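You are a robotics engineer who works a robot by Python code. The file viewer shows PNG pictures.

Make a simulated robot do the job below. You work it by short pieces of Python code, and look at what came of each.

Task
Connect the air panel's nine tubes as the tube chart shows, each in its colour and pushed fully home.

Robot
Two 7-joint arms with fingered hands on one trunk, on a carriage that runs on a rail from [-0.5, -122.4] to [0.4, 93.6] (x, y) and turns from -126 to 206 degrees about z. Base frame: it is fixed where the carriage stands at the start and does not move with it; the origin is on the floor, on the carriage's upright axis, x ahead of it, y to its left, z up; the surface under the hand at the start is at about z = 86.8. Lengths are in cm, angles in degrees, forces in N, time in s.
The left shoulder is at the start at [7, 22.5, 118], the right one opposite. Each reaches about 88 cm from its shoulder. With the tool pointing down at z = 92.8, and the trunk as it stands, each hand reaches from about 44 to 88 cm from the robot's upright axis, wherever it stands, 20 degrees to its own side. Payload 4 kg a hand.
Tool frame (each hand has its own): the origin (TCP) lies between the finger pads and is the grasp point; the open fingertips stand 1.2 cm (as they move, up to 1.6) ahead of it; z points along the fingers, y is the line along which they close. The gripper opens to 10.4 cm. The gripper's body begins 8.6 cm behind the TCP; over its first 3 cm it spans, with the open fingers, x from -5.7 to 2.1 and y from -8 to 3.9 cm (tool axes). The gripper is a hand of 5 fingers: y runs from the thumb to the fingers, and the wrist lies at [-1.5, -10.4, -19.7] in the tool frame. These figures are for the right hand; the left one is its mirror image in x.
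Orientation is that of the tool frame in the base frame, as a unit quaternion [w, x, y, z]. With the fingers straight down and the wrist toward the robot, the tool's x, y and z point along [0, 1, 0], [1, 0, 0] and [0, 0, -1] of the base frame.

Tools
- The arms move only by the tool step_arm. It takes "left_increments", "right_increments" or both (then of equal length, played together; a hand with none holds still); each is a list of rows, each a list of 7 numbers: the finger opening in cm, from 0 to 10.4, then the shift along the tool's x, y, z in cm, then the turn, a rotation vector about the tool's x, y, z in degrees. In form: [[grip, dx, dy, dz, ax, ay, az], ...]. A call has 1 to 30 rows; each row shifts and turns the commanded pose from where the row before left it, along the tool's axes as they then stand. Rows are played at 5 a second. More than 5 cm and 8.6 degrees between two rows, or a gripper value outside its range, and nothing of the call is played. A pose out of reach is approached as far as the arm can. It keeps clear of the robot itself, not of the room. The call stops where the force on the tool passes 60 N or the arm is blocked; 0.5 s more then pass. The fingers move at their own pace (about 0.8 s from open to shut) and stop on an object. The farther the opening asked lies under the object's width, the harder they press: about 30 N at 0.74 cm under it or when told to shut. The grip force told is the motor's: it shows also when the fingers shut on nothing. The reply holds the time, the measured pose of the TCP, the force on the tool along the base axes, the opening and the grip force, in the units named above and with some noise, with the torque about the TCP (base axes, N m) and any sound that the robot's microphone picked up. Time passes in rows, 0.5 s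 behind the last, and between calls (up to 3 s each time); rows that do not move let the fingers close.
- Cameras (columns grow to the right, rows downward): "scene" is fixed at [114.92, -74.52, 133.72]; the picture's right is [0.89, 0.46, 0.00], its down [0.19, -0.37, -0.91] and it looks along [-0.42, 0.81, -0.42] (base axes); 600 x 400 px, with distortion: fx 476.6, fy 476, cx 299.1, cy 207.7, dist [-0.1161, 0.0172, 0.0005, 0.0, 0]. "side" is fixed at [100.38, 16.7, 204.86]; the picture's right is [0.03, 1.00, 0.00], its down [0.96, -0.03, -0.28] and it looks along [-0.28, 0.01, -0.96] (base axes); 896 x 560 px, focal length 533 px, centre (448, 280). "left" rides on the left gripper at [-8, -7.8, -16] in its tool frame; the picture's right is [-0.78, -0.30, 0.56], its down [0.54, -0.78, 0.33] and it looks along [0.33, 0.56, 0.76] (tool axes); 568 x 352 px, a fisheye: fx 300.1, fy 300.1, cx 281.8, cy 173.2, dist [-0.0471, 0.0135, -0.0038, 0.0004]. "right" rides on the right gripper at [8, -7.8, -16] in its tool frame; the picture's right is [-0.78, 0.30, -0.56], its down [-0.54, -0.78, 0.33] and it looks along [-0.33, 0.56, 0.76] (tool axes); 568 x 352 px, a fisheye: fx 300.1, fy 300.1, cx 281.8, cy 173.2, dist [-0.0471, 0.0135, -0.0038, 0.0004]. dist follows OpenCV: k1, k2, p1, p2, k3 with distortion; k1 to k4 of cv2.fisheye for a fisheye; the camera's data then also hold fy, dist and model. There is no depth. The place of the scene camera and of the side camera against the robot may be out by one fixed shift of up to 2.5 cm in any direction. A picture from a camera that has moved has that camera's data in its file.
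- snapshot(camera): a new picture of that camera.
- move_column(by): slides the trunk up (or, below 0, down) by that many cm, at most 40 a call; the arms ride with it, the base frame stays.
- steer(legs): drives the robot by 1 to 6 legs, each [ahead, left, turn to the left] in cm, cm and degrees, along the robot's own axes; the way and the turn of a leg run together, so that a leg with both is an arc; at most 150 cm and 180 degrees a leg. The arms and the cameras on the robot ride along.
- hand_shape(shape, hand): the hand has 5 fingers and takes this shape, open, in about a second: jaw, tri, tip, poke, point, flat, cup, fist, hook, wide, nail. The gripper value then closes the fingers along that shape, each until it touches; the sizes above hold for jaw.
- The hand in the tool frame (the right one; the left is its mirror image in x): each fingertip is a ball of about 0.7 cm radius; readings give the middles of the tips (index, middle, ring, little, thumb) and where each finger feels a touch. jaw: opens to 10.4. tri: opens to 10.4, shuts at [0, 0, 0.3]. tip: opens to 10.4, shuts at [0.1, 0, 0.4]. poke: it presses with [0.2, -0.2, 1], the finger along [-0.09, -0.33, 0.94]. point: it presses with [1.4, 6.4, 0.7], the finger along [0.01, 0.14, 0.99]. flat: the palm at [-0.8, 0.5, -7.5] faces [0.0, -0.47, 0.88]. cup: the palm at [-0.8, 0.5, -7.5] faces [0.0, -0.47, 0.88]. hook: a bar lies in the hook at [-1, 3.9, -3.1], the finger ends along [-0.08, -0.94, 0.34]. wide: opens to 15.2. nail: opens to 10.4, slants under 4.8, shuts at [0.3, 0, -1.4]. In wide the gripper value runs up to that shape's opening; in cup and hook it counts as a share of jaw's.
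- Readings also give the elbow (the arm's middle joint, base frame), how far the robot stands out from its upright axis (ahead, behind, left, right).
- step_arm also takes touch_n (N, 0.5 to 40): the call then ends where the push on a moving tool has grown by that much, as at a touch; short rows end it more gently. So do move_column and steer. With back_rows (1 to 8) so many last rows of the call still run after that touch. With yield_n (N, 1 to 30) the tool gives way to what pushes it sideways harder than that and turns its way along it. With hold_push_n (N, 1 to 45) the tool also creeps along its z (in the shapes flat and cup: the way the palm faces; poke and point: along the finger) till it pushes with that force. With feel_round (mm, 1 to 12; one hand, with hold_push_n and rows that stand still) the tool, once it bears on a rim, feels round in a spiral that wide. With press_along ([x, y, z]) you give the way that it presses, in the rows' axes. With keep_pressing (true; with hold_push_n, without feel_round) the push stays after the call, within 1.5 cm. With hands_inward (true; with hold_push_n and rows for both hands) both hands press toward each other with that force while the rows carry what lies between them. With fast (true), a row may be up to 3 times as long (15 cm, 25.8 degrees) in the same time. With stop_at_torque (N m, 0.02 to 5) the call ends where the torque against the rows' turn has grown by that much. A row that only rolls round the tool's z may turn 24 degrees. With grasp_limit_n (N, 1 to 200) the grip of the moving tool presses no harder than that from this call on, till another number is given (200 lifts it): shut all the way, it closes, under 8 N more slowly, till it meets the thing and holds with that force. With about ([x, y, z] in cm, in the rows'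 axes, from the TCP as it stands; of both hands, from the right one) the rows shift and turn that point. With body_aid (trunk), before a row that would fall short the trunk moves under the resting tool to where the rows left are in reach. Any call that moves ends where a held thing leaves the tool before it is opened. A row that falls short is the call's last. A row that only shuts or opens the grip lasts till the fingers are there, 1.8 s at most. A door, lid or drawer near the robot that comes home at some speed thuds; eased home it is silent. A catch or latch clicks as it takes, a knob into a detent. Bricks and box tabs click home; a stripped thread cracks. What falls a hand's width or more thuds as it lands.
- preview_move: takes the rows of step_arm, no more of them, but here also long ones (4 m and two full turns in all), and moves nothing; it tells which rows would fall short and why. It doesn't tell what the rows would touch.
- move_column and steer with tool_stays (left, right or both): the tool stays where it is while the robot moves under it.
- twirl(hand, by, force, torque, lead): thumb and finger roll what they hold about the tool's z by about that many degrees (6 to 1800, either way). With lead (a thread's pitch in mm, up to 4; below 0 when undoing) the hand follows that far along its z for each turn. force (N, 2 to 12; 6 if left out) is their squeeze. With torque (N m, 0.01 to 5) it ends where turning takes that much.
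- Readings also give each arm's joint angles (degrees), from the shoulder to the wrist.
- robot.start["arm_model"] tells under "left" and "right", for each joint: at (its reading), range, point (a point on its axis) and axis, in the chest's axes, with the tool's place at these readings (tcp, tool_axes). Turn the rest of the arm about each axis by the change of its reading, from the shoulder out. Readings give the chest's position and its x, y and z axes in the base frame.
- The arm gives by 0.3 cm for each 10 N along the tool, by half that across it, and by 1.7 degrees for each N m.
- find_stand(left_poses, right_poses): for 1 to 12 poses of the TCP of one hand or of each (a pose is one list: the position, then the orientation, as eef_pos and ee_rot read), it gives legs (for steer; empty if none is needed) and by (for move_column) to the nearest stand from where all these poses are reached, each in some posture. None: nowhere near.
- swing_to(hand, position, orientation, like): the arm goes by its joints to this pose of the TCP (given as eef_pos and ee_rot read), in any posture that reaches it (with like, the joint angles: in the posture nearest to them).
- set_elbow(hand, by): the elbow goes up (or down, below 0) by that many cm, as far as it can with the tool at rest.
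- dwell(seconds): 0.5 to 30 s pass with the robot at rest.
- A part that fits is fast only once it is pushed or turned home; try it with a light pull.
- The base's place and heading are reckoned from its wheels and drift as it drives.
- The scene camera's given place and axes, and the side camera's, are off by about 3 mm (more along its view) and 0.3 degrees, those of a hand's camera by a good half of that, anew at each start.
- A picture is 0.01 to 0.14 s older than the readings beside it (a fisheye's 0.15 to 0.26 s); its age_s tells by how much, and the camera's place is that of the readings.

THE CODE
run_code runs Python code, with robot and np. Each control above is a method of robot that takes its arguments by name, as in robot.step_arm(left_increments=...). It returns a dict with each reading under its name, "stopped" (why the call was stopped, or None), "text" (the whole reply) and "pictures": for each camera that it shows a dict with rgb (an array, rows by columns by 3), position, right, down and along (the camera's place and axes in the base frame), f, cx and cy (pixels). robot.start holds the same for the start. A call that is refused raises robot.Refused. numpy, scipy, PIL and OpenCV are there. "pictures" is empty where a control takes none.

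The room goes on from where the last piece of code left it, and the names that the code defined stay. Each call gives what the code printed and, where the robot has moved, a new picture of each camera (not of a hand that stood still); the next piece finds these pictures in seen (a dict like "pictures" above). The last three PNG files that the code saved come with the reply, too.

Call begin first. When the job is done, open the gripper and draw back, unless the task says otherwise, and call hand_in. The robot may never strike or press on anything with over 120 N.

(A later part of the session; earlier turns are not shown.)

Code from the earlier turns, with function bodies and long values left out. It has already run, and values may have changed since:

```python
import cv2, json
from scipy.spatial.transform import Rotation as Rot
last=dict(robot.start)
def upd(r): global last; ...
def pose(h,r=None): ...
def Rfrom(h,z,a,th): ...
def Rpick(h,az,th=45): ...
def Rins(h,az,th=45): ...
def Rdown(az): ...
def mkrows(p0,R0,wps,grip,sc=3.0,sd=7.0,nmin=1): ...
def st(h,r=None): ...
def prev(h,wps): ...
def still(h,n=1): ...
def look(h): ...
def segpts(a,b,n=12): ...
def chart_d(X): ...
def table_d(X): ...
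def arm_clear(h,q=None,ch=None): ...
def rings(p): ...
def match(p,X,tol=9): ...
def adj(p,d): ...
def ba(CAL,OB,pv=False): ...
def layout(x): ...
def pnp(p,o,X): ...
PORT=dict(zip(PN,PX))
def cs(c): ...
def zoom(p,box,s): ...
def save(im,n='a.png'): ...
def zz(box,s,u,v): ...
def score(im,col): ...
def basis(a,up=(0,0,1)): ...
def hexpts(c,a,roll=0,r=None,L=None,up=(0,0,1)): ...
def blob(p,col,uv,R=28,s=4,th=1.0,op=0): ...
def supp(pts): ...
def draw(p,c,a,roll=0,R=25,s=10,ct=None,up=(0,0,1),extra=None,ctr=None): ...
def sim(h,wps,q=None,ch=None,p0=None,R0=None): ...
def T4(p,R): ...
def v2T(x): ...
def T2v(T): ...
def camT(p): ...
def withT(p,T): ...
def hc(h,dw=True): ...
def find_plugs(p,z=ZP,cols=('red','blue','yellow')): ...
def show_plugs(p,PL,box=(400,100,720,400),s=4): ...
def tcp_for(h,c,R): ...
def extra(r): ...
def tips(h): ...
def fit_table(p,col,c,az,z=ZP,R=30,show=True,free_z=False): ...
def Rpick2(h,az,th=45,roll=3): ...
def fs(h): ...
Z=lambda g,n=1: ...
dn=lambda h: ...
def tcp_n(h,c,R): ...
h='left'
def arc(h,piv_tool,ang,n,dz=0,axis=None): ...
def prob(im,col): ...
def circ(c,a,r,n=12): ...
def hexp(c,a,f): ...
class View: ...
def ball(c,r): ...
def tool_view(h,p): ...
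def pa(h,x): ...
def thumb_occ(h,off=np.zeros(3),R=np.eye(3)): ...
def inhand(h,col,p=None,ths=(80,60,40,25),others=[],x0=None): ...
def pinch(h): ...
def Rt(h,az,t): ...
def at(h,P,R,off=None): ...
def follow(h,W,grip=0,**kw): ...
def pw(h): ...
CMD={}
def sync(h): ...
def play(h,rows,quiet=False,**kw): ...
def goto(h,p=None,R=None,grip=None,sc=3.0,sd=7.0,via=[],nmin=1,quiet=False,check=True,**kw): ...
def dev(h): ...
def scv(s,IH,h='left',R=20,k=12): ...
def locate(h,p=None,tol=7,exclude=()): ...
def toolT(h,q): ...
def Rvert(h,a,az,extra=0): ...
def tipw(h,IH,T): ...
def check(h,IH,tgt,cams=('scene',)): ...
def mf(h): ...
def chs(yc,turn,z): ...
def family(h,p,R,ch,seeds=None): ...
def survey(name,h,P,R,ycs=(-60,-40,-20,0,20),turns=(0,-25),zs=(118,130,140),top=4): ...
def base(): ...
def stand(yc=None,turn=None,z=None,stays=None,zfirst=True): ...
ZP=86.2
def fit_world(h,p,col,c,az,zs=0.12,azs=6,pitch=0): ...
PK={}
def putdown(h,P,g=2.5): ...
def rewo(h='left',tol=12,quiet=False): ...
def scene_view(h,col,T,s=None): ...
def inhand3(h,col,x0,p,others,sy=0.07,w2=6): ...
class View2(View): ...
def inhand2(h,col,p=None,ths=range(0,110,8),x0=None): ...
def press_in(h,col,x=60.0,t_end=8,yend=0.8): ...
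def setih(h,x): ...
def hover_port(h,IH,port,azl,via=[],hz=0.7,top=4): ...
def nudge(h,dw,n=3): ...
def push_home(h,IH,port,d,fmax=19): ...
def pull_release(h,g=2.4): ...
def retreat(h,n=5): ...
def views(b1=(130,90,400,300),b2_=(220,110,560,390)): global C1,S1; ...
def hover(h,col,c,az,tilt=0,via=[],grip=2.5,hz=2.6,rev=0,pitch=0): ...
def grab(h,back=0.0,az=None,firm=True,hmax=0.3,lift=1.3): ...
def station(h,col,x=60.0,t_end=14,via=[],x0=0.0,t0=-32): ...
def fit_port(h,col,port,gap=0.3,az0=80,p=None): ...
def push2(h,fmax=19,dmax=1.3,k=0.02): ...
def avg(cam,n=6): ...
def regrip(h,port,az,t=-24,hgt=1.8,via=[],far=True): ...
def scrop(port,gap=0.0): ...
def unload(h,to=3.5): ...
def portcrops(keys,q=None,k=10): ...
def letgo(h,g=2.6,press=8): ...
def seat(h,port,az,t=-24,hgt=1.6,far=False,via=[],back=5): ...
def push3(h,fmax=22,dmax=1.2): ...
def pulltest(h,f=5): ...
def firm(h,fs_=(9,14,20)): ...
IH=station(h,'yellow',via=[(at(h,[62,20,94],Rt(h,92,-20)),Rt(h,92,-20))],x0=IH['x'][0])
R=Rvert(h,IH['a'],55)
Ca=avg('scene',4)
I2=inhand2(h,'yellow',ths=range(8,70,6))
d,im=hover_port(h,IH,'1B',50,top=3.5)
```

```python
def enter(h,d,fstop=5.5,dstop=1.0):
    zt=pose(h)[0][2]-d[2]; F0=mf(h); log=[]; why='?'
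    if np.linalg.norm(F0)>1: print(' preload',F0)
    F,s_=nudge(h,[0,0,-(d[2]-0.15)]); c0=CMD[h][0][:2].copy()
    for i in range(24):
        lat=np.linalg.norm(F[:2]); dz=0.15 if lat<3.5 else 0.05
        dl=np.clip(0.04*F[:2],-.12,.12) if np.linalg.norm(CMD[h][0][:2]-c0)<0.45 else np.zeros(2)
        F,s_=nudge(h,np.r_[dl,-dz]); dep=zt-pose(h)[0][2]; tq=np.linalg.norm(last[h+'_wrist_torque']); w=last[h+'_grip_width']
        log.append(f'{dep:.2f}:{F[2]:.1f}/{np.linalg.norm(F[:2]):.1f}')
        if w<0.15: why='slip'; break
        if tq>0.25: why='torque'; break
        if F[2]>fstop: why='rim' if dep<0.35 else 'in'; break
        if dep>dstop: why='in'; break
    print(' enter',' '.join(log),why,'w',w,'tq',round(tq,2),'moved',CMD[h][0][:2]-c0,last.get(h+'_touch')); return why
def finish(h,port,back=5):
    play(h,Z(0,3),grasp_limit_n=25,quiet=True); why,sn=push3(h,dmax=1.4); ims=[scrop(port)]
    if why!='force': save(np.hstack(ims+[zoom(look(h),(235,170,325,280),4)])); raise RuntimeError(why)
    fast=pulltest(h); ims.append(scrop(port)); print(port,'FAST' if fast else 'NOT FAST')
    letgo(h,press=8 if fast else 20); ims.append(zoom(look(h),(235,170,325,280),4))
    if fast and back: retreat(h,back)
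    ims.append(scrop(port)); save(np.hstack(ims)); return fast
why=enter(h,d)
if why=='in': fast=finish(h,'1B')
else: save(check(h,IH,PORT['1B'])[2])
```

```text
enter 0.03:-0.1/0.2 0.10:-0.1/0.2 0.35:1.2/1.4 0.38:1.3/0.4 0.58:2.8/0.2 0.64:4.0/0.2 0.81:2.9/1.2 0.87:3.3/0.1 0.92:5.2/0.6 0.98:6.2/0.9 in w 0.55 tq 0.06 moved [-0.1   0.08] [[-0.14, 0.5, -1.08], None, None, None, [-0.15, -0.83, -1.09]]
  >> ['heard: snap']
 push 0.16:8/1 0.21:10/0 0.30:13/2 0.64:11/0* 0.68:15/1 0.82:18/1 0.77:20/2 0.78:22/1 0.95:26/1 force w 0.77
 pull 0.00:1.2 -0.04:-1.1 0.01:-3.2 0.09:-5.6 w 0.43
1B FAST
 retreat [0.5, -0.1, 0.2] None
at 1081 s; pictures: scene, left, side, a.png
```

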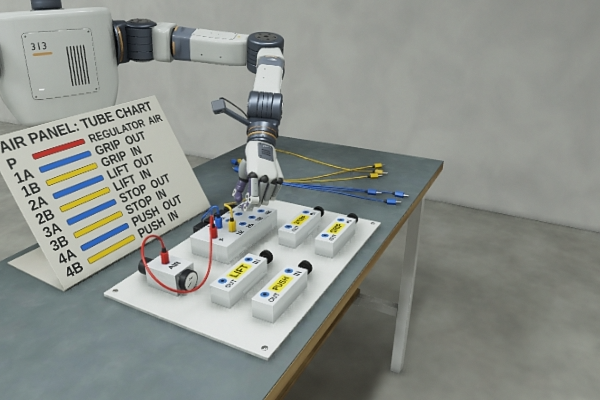

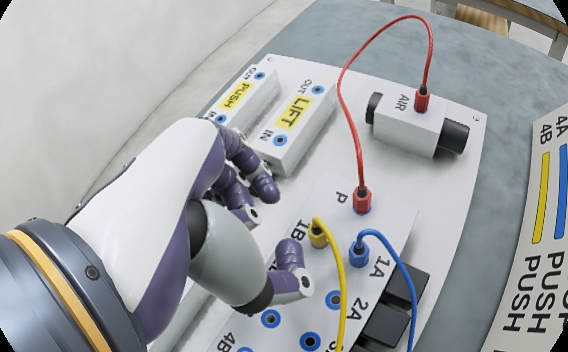

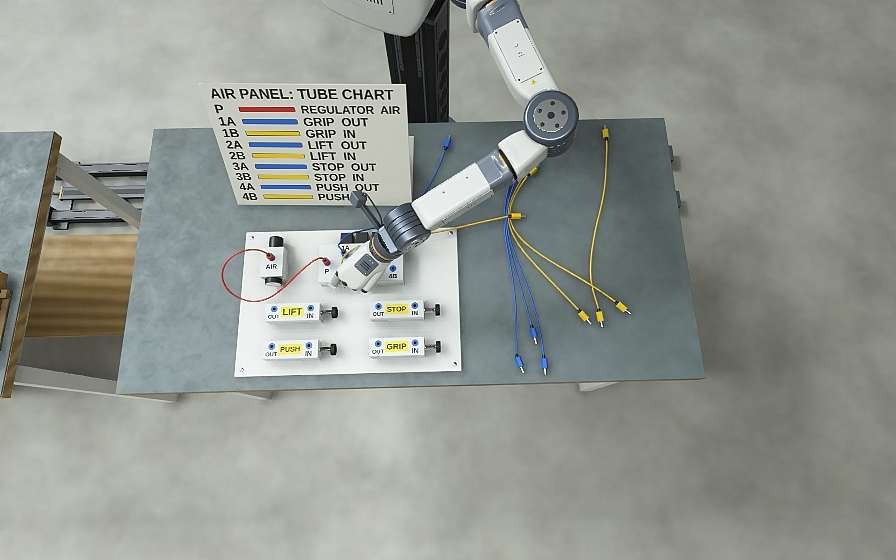

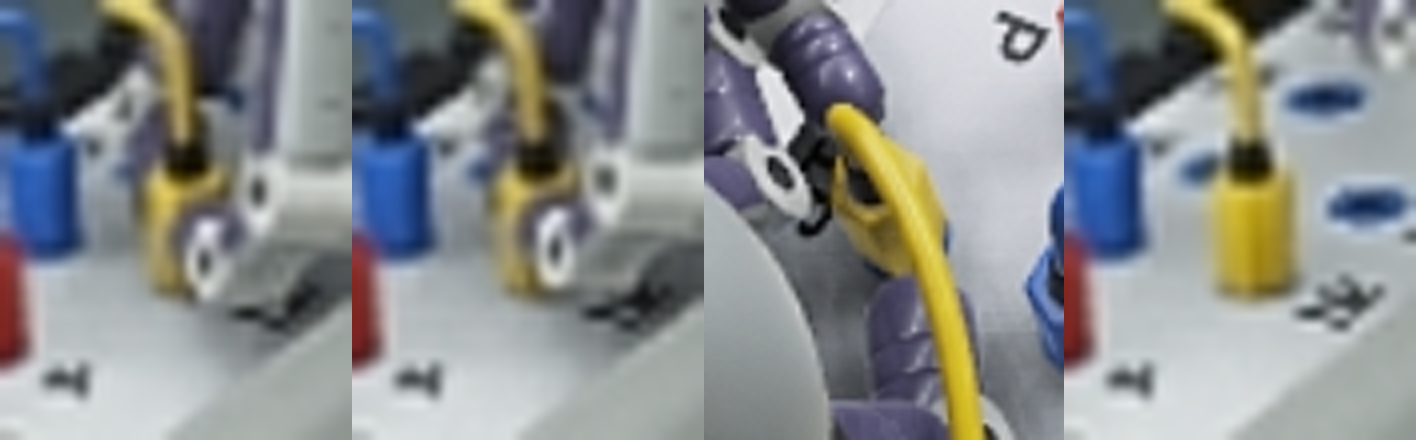

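```python
goto(h,CMD[h][0]+[3,3,5],sc=1.5,touch_n=3)
R=Rt(h,60,0); goto(h,at(h,[62,46,100],R),R,via=[(at(h,[68,20,103],R),R)]); q=hc(h); save(zoom(q,(200,0,568,352),3),'a.png')
S1=avg('side',3); save(zoom(S1,(320,110,660,390),4),'b.png')
```

```text
at 1088 s; pictures: scene, left, side, a.png, b.png
```

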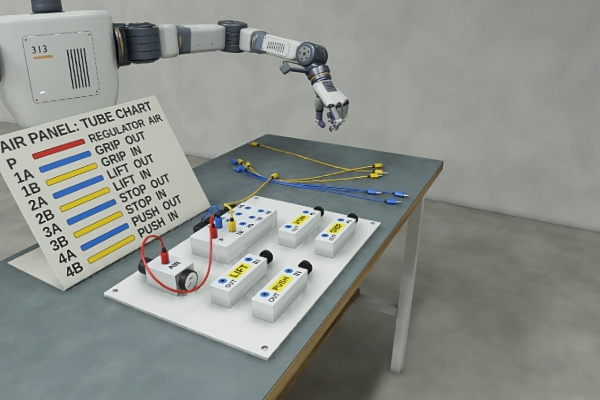

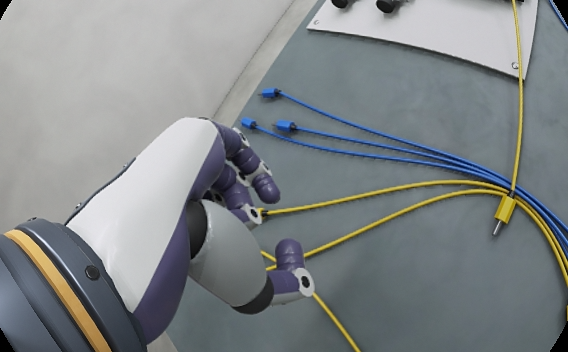

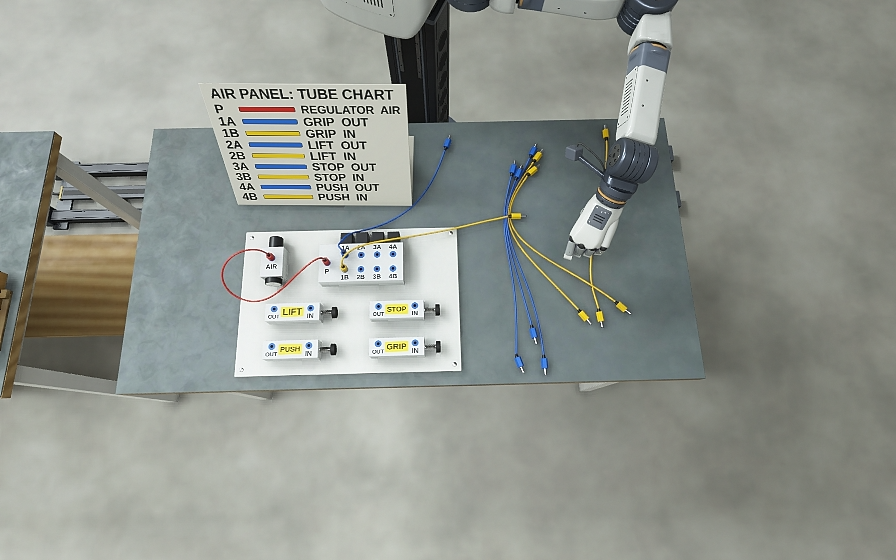

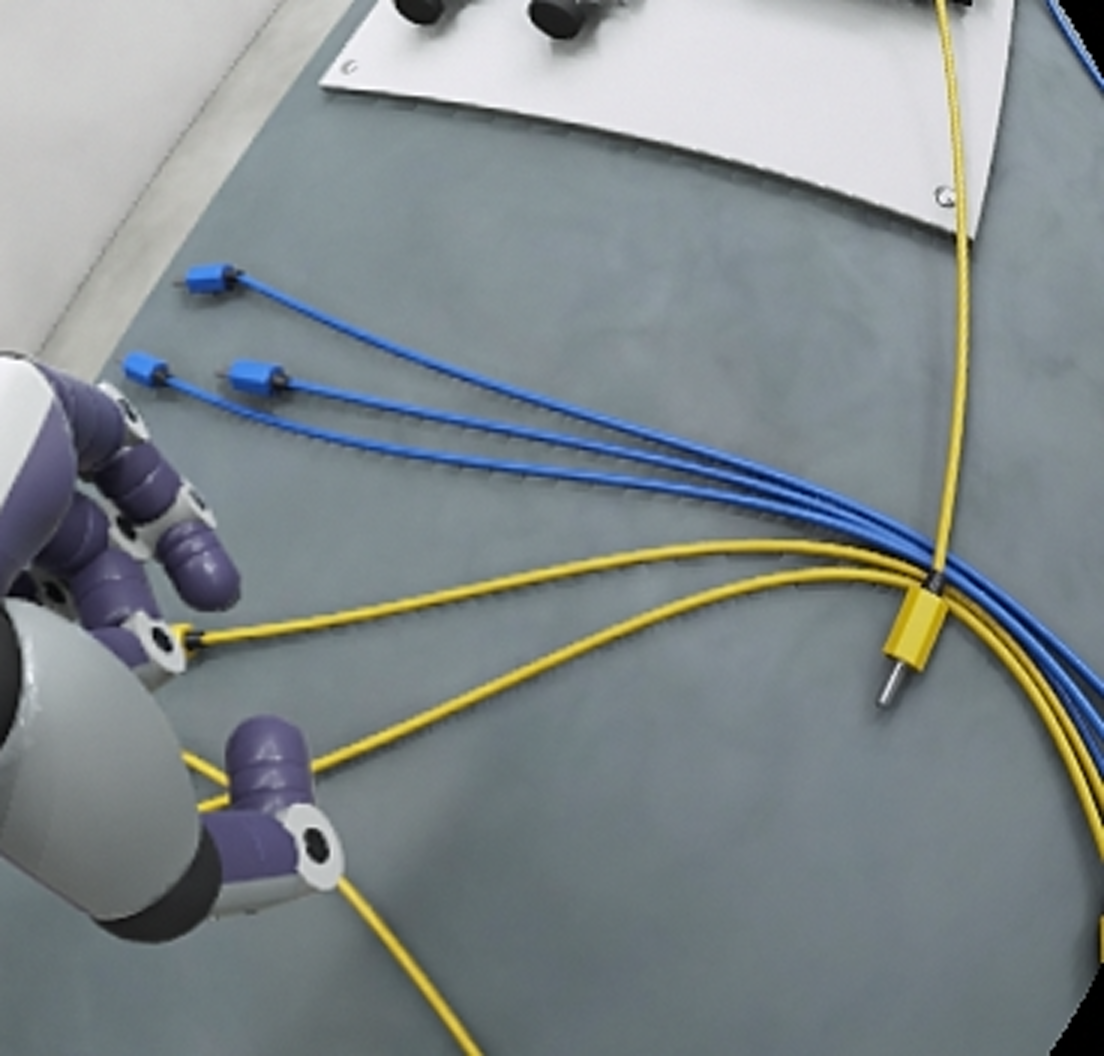

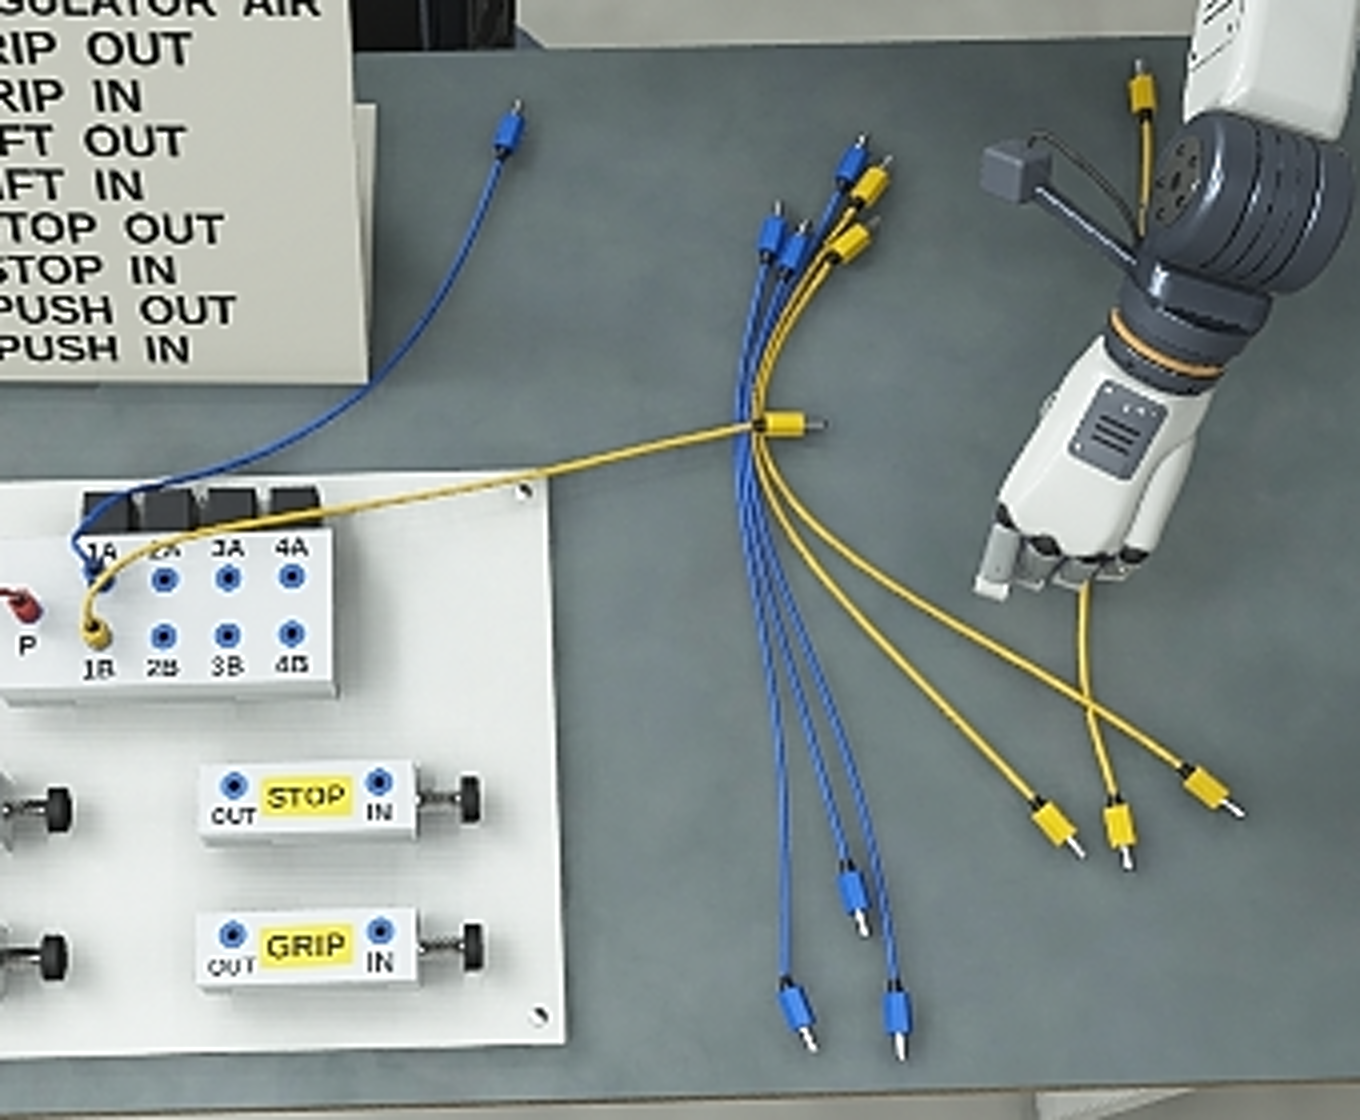

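```python
pl=[p_ for p_ in find_plugs(S1,cols=('yellow',)) if np.linalg.norm(p_['c'][:2]-[50,36])<4]; print(pl)
c=pl[0]['c']
for az_,P_ in((92,c),(120,[40,27,ZP]),(135,[35,24.5,ZP]),(150,[34,24.5,ZP])):
    R=Rt(h,az_,0); print(az_,sim(h,[(at(h,np.r_[P_[:2],92],R),R),(at(h,np.r_[P_[:2],86.3],R),R)]))
im=hover(h,'yellow',[c[0],c[1],ZP],92,grip=2.1); save(im)
```

```text
[{'col': 'yellow', 'c': array([50.67, 35.51, 86.25]), 'az': 160, 'q': np.float64(1.2), 'A': 73}]
92 {'err': 0.001, 'lim': 10, 'chart': 14.9, 'table': 12.2, 'q': array([  90.,  106., -130.,  128.,   19.,  -47.,   84.])}
120 {'err': 0.282, 'lim': 2, 'chart': 2.4, 'table': 10.6, 'q': array([  74.,   73., -129.,  142.,   19.,  -94.,  143.])}
135 {'err': 0.328, 'lim': 2, 'chart': -2.8, 'table': 9.8, 'q': array([  63.,   55., -120.,  142.,   35., -113.,  170.])}
150 {'err': 0.281, 'lim': 2, 'chart': -2.3, 'table': 11.1, 'q': array([  51.,   63., -101.,  142.,   40., -113.,  170.])}
{'err': 0.001, 'lim': 10, 'chart': 14.9, 'table': 12.2, 'q': array([  90.,  106., -130.,  129.,   19.,  -47.,   84.])}
plug [50.9  35.78 86.23] 96.8 roll -19 shift [0.23 0.27 0.03] [0.11 0.27 0.17]
at 1090 s; pictures: scene, left, side, a.png
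```

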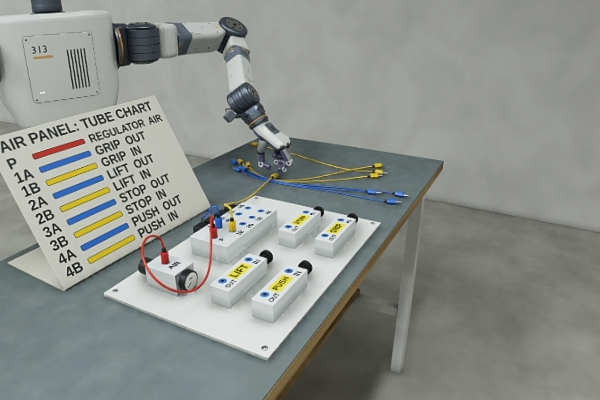

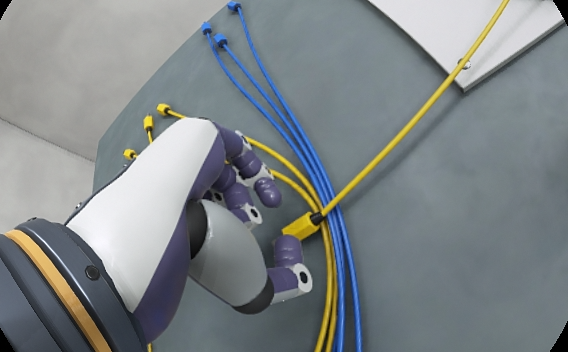

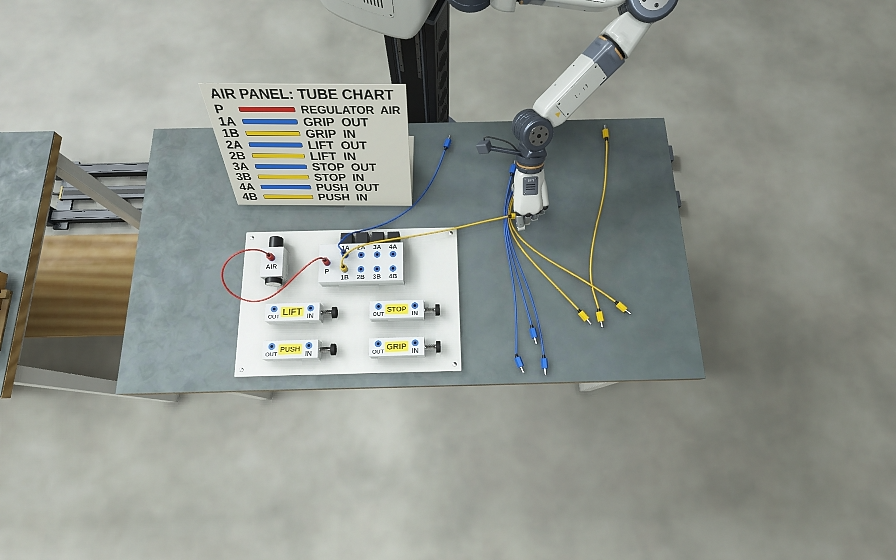

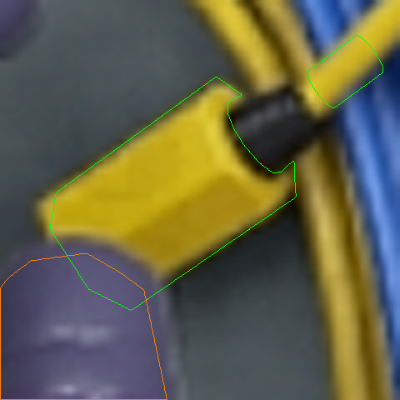

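```python
im=grab(h,back=-0.3,lift=2.0); save(im)
for az_,P_ in((110,[37,26,86.4]),(120,[36,25,86.4]),(100,[38,26,86.4])):
    survey(str(az_),h,P_,Rt(h,az_,0),(-30,-20,-10,0,10),(-25,0,25),(124,132,140),top=4)
```

```text
pressed [50.95 35.9  86.34] [-0.39, 0.19, 2.62] [[-0.58, 1.29, -0.64], None, None, None, None]
shut 1.09 4.5 [[-0.42, 1.07, -1.17], None, None, None, [-0.27, -0.9, -1.3]]
9 0.92 8.9 [[-0.34, 0.65, -1.58], None, None, None, [-0.31, -0.93, -1.28]]
14 0.7 14.1 [[-0.45, 0.54, -1.45], None, None, None, [-0.4, -0.98, -1.35]]
18 0.67 18.0 [[-0.58, 0.52, -1.44], None, None, None, [-0.47, -0.88, -1.28]]
110 43
    (5.1, -30, 0, 124, (35, 5.1, 12.3, array([ 26., 102., -74., 109.,  21., -20.,  88.])))
    (5.1, -30, 0, 132, (45, 5.1, 12.3, array([ 15.,  91., -70.,  99.,   1., -20., 106.])))
    (5.1, -30, 0, 140, (58, 5.1, 12.3, array([ -3.,  78., -51.,  86.,  -5., -18., 104.])))
    (5.1, -30, 25, 124, (47, 5.1, 12.3, array([ 38.,  62., -55.,  97.,  47., -48.,  34.])))
120 42
    (3.5, -30, 0, 124, (30, 3.5, 12.3, array([ 18., 103., -67., 114.,  15., -30., 104.])))
    (3.5, -30, 0, 132, (40, 3.5, 12.3, array([ 10.,  91., -65., 104.,   3., -31., 112.])))
    (3.5, -30, 0, 140, (44, 3.5, 12.3, array([  38.,   80., -101.,   91.,  -11.,  -30.,  128.])))
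    (3.5, -30, 25, 124, (42, 3.5, 12.3, array([ 57.,  66., -81., 102.,  38., -48.,  61.])))
100 43
    (6.2, -30, -25, 124, (29, 6.2, 12.3, array([  30.,  118., -115.,  103.,   99.,   28.,   16.])))
    (6.2, -30, 0, 124, (39, 6.2, 12.3, array([ 27., 101., -74., 105.,  35., -12.,  66.])))
    (6.2, -30, 0, 132, (49, 6.2, 12.3, array([ 19.,  91., -73.,  95.,   2., -11.,  97.])))
    (6.2, -30, 0, 140, (60, 6.2, 12.3, array([ -6.,  76., -45.,  82.,   5.,  -9.,  83.])))
at 1105 s; pictures: scene, left, side, a.png
```

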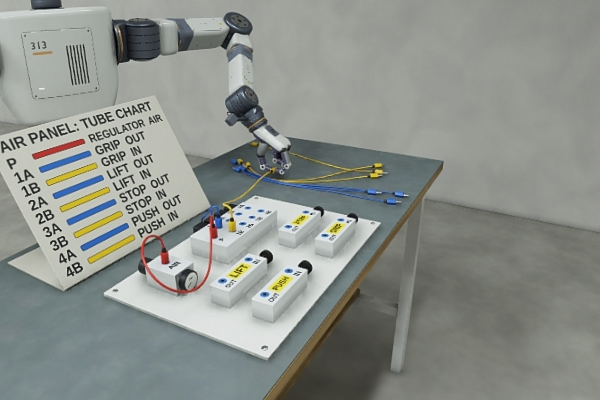

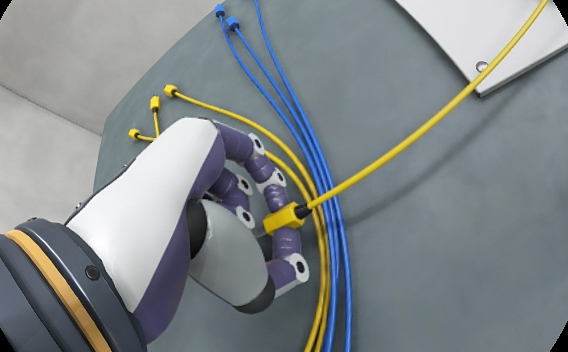

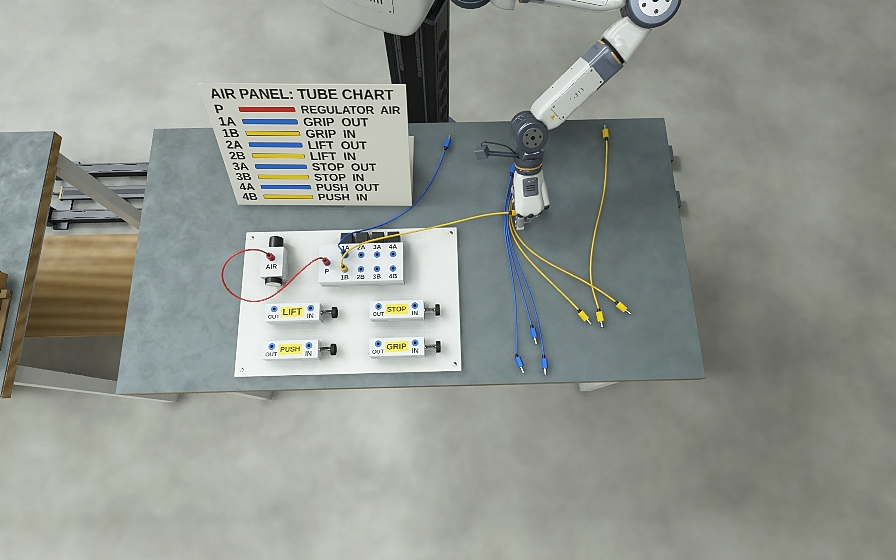

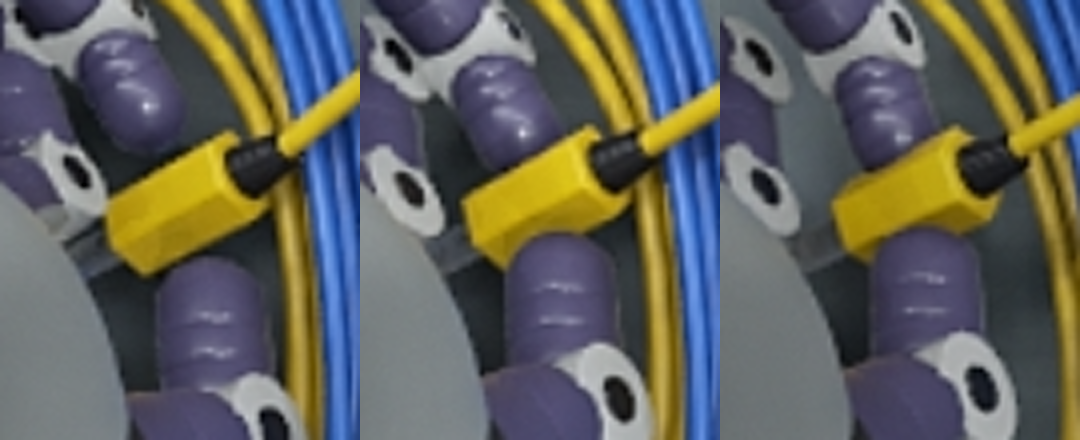

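```python
R=Rt(h,97,0); goto(h,at(h,[50,31,91],R),R,via=[(CMD[h][0]+[0,-0.5,2],CMD[h][1])],sc=1.2)
stand(-16,-25,134,stays='left'); print(last[h+'_grip_width'],last['left_joint angles'])
R=Rt(h,112,0); W=[(at(h,[36.5,25,89],R),R),(at(h,[36.5,25,86.3],R),R)]; s=sim(h,W); print(s)
if s['err']<0.03 and s['chart']>2:
    goto(h,*W[0],sc=1.2,sd=4); putdown(h,[36.5,25,ZP+.15]); goto(h,CMD[h][0]+[2,3,5])
    R=Rt(h,95,0); goto(h,at(h,[56,30,102],R),R); views((150,130,420,280),(320,110,660,390))
```

```text
stand [  0.19 -15.45 -25.1 ] [ -0.12 -15.32 133.73] clear (11.4, 16.6) (35.0, 48.3) elbow [20.99, 35.68, 135.44]
0.65 [72.9, 109.5, -128.0, 100.8, -0.4, -14.3, 104.6]
{'err': 0.0, 'lim': 2, 'chart': 3.4, 'table': 12.2, 'q': array([  61.,  100., -144.,  119.,  -27.,  -52.,  150.])}
down at [36.42 24.77 86.35]
at 1127 s; pictures: scene, right, left, side, a.png, b.png
```

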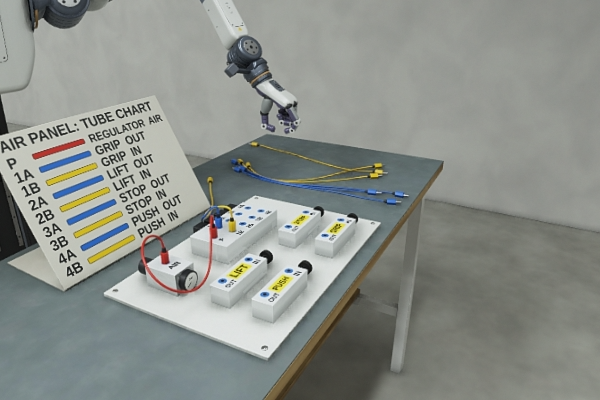

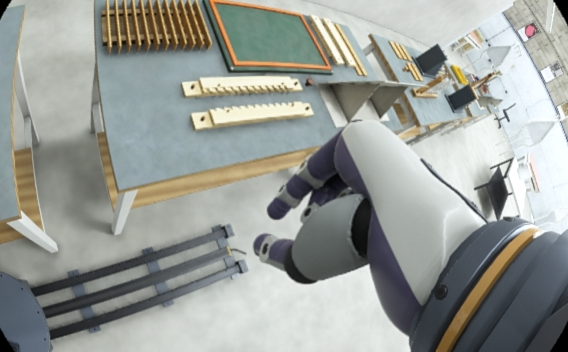

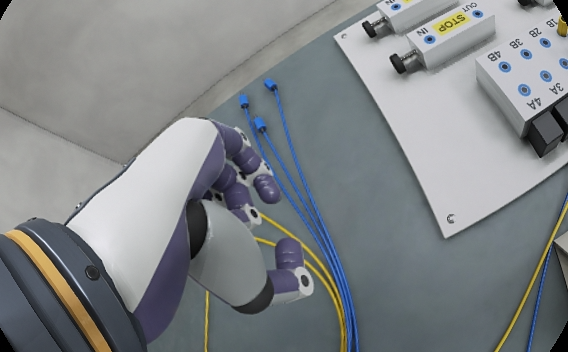

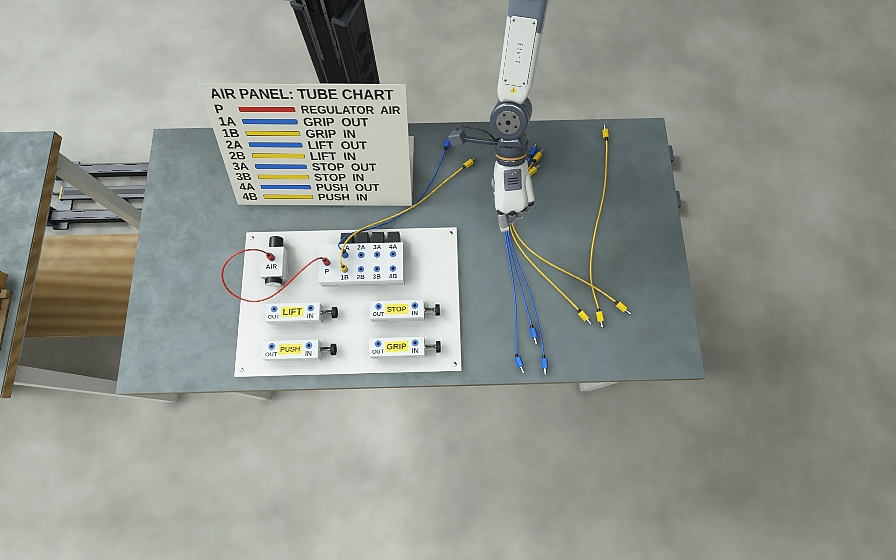

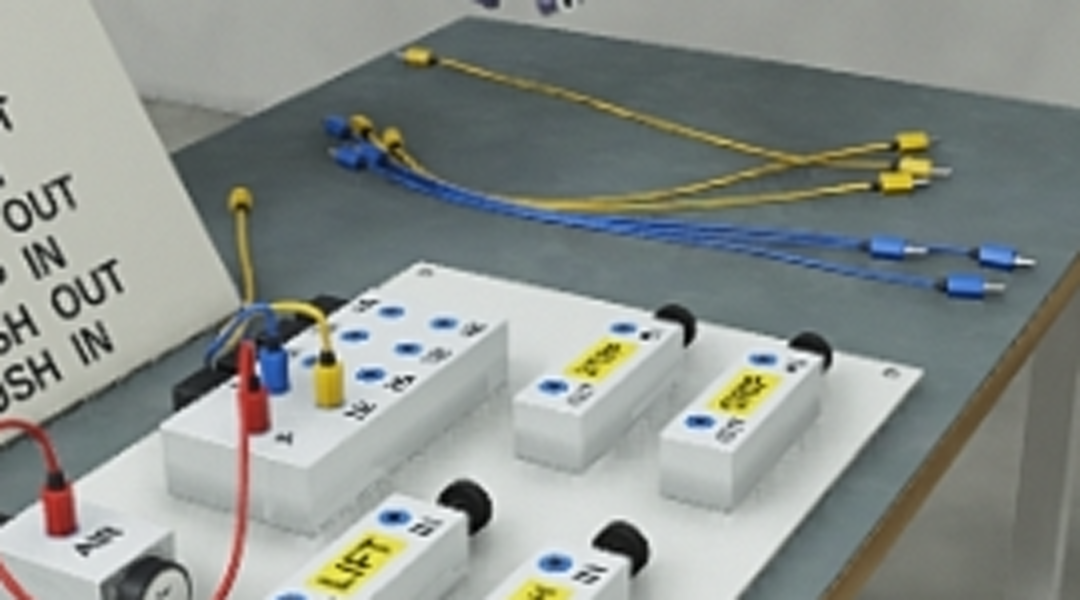

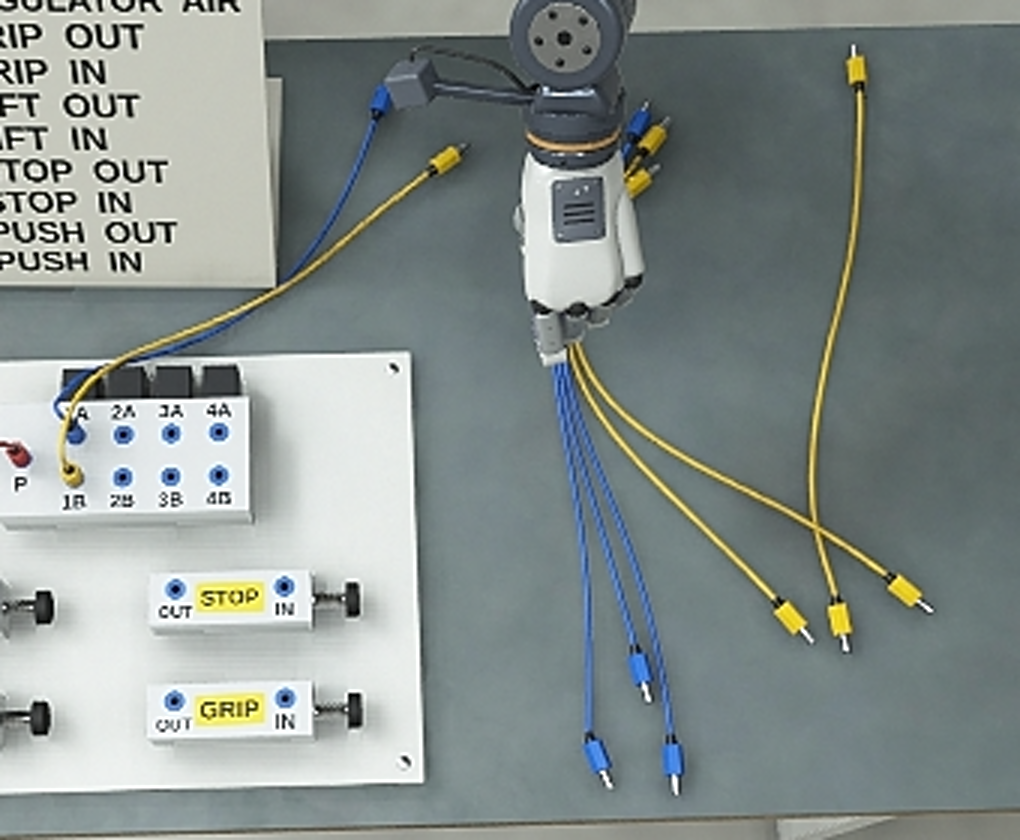

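```python
R=Rt(h,50,0); goto(h,at(h,[64,28,100],R),R)
stand(10,-25,120,stays='left'); rewo(h)
R=Rt(h,25,0); goto(h,at(h,[70,30,98],R),R)
stand(32,-45,110,stays='left'); print(last['left_joint angles']); rewo(h)
for tl in(0,3,6,9):
    R=Rt(h,15,tl); print(tl,sim(h,[(at(h,[85.45,34.05,92],R),R),(at(h,[85.45,34.05,86.2],R),R)]))
```

```text
stand [ -0.3   10.25 -25.4 ] [  0.11  10.1  119.68] clear (17.9, 25.8) (29.4, 36.7) elbow [35.67, 45.74, 140.54]
rewo n 10 e 0.05 d [-0.08  0.12 -0.05] dev [-0.05 -0.13  0.09] WO [ 0.05  0.26 -0.45]
stand [ -0.26  32.07 -44.9 ] [  0.2   31.86 109.99] clear (28.1, 17.4) (36.3, 35.8) elbow [43.83, 56.63, 131.15]
[-12.0, 131.3, -17.0, 97.0, -15.4, 30.6, 130.0]
rewo n 6 e 0.04 d [ 0.08 -0.16  0.05] dev [ 0.   -0.06 -0.01] WO [ 0.13  0.1  -0.4 ]
0 {'err': 0.037, 'lim': 2, 'chart': 27.5, 'table': 12.3, 'q': array([-64., 129.,   0.,  45.,  20.,  55.,  90.])}
3 {'err': 0.007, 'lim': 2, 'chart': 27.5, 'table': 12.2, 'q': array([-64., 129.,   0.,  45.,  20.,  53.,  88.])}
6 {'err': 0.001, 'lim': 2, 'chart': 28.1, 'table': 12.2, 'q': array([-64., 121.,  20.,  49.,  -8.,  48.,  98.])}
9 {'err': 0.001, 'lim': 5, 'chart': 28.1, 'table': 12.1, 'q': array([-61., 120.,  19.,  53., -10.,  43.,  98.])}
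at 1151 s; pictures: scene, right, left, side
```

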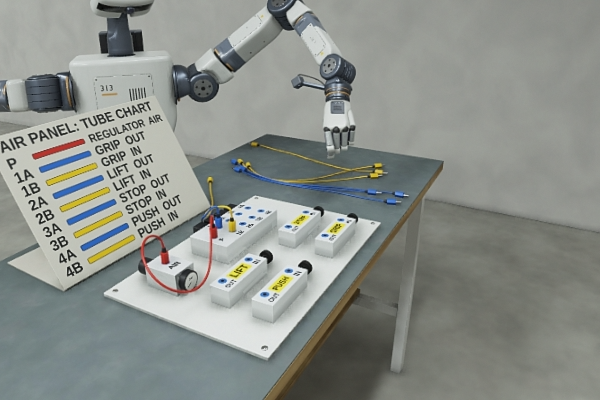

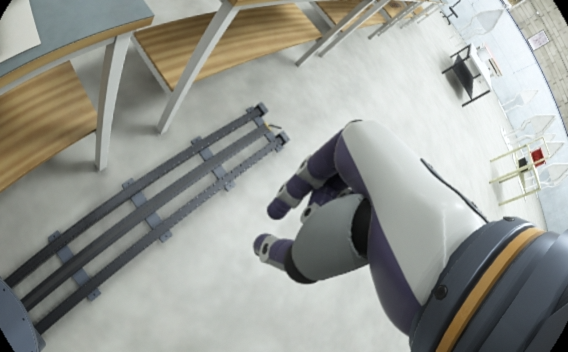

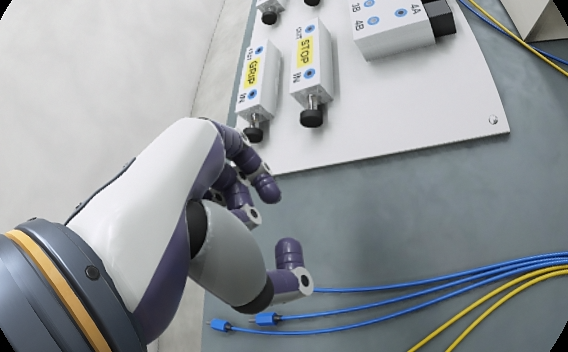

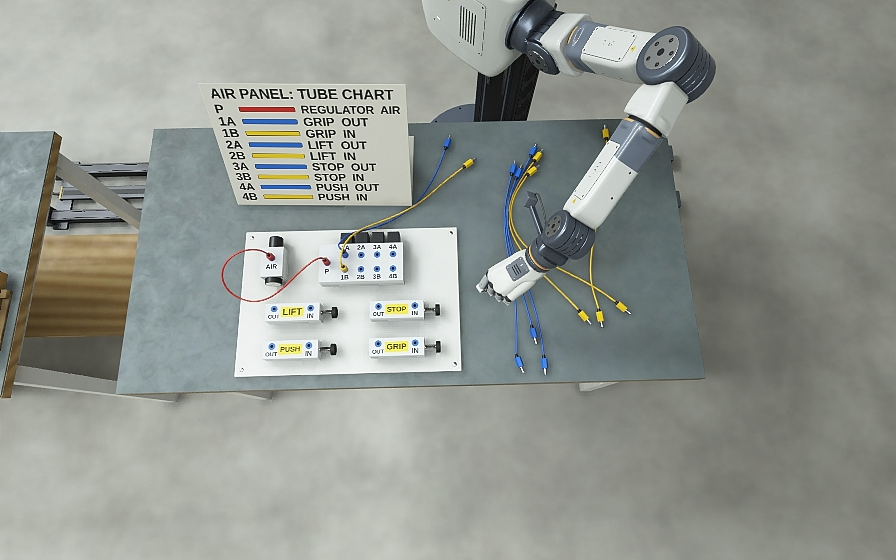

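```python
r=upd(robot.set_elbow(hand='left',by=-17)); print(r['stopped'],last['left_joint angles'],last['left_elbow']); sync(h)
for tl in(0,3,6,9):
    R=Rt(h,15,tl); print(tl,sim(h,[(at(h,[85.45,34.05,92],R),R),(at(h,[85.45,34.05,86.2],R),R)]))
```

```text
None [-9.4, 98.2, 13.7, 96.9, -73.5, 56.7, 166.6] [46.49, 64.88, 114.57]
0 {'err': 0.037, 'lim': 2, 'chart': 27.4, 'table': 12.3, 'q': array([-64., 129.,   0.,  45.,  20.,  55.,  90.])}
3 {'err': 0.007, 'lim': 2, 'chart': 27.4, 'table': 12.2, 'q': array([-64., 129.,   0.,  45.,  20.,  54.,  89.])}
6 {'err': 0.001, 'lim': 2, 'chart': 28.0, 'table': 12.2, 'q': array([-64., 120.,  21.,  49.,  -9.,  48.,  99.])}
9 {'err': 0.001, 'lim': 2, 'chart': 28.1, 'table': 12.1, 'q': array([-64., 116.,  30.,  53., -22.,  45., 104.])}
at 1153 s; pictures: scene, side
```

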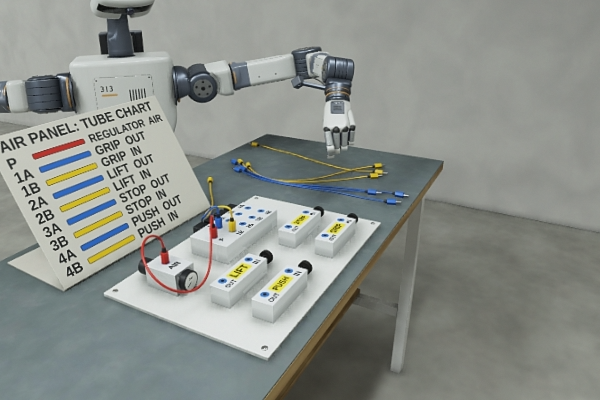

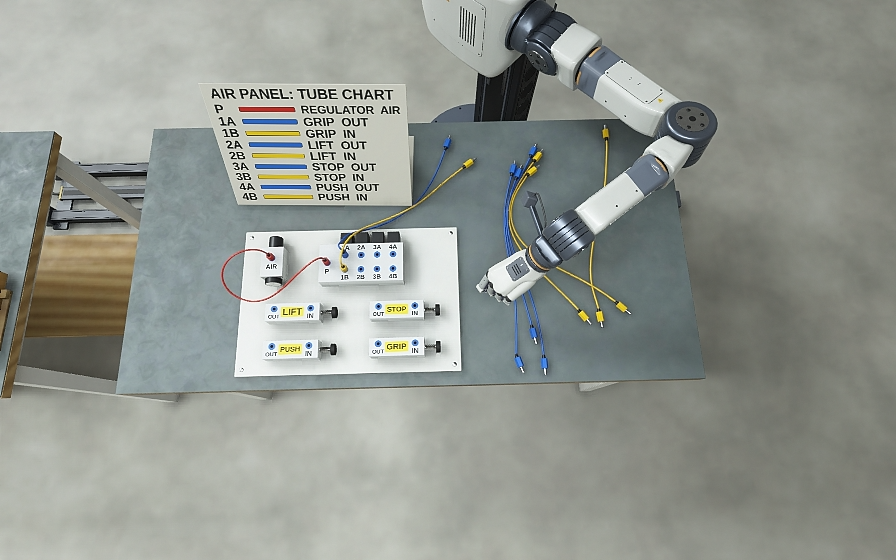

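```python
def quat(R): q=Rot.from_matrix(R).as_quat(); return [float(q[3]),float(q[0]),float(q[1]),float(q[2])]
stand(z=122)
R=Rt(h,25,0); p=at(h,[70,36,110],R)
r=upd(robot.swing_to(hand='left',position=[float(v) for v in p],orientation=quat(R),like=[75,75,-80,90,110,-55,-20])); print(r['stopped'],last['left_joint angles'],last['left_elbow']); sync(h)
stand(z=110); rewo(h)
for tl in(0,3,6,9):
    R=Rt(h,15,tl); print(tl,sim(h,[(at(h,[85.45,34.05,92],R),R),(at(h,[85.45,34.05,86.2],R),R)]))
```

```text
stand [ -0.26  32.07 -44.9 ] [  0.12  31.77 122.27] clear (29.2, 29.6) (37.3, 43.7) elbow [46.25, 64.81, 126.98]
None [76.5, 95.6, -67.1, 97.1, 104.5, -64.0, -20.1] [44.08, 67.77, 123.59]
stand [ -0.26  32.07 -44.9 ] [  0.22  31.86 110.08] clear (28.1, 17.4) (36.3, 35.8) elbow [44.07, 67.98, 110.74]
rewo: only 0
0 {'err': 0.0, 'lim': 37, 'chart': 28.1, 'table': 12.1, 'q': array([ 74.,  64., -70.,  39., 114., -69., -63.])}
3 {'err': 0.001, 'lim': 43, 'chart': 28.1, 'table': 12.1, 'q': array([ 73.,  67., -71.,  45., 113., -65., -62.])}
6 {'err': 0.001, 'lim': 47, 'chart': 28.1, 'table': 12.2, 'q': array([ 73.,  69., -71.,  49., 112., -61., -61.])}
9 {'err': 0.0, 'lim': 50, 'chart': 28.1, 'table': 12.1, 'q': array([ 72.,  71., -72.,  53., 110., -58., -59.])}
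at 1163 s; pictures: scene, left, side
```

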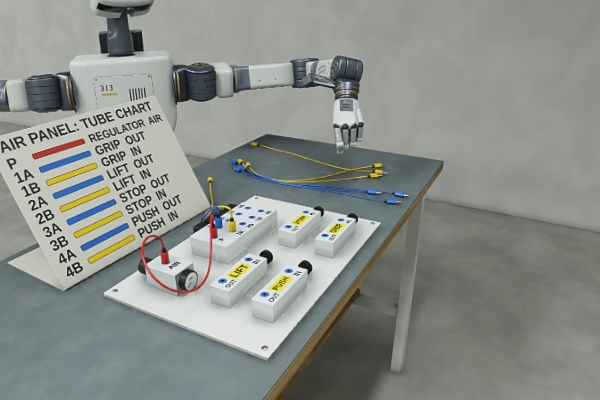

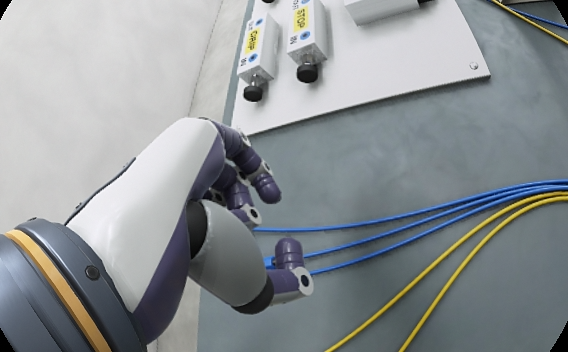

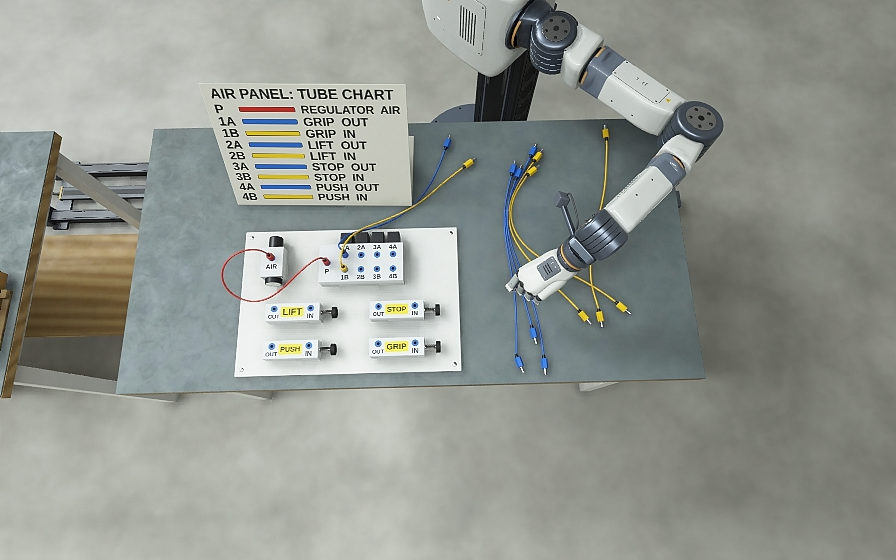

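```python
def pick(h,col,c,az,tilt=0,back=0.05,grip=2.5,via=[],lift=1.3):
    c=np.r_[c[:2],c[2] if len(c)>2 else ZP]
    im0=hover(h,col,c,az,tilt=tilt,grip=grip,via=via)
    if np.linalg.norm(PK['c']-c)>0.8 or abs(PK['az']-az)>15: save(im0); raise RuntimeError('fit is far off')
    im=grab(h,back=back,lift=lift); I=inhand2(h,col,ths=range(70,120,6)); print(' inhand',I['x'])
    save(np.hstack([cv2.resize(im0,(300,300)),cv2.resize(im,None,fx=300/440,fy=300/440),cv2.resize(I['img'],(300,300))])); return I
IH=pick(h,'blue',[85.45,34.05],15)
```

```text
{'err': 0.0, 'lim': 37, 'chart': 28.1, 'table': 12.2, 'q': array([ 74.,  64., -70.,  39., 114., -69., -63.])}
plug [85.57 33.99 86.19] 15.0 roll -14 shift [ 0.12 -0.06 -0.01] [-0.04 -0.07  0.06]
pressed [85.55 33.98 86.41] [0.12, -0.16, 2.41] [[-0.6, 1.57, -0.69], None, None, None, None]
shut 1.01 5.1 [[-0.43, 0.92, -1.15], None, None, None, [-0.28, -0.89, -1.33]]
9 0.88 9.1 [[-0.32, 0.62, -1.37], None, None, None, [-0.23, -0.94, -1.31]]
14 0.71 13.9 [[-0.33, 0.43, -1.49], None, None, None, [-0.18, -0.92, -1.34]]
18 0.58 18.2 [[-0.32, 0.5, -1.42], None, None, None, [-0.35, -0.9, -1.24]]
 inhand [ 0.17 -0.1   0.05 98.77 -1.62  5.58]
at 1180 s; pictures: scene, left, side, a.png
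```

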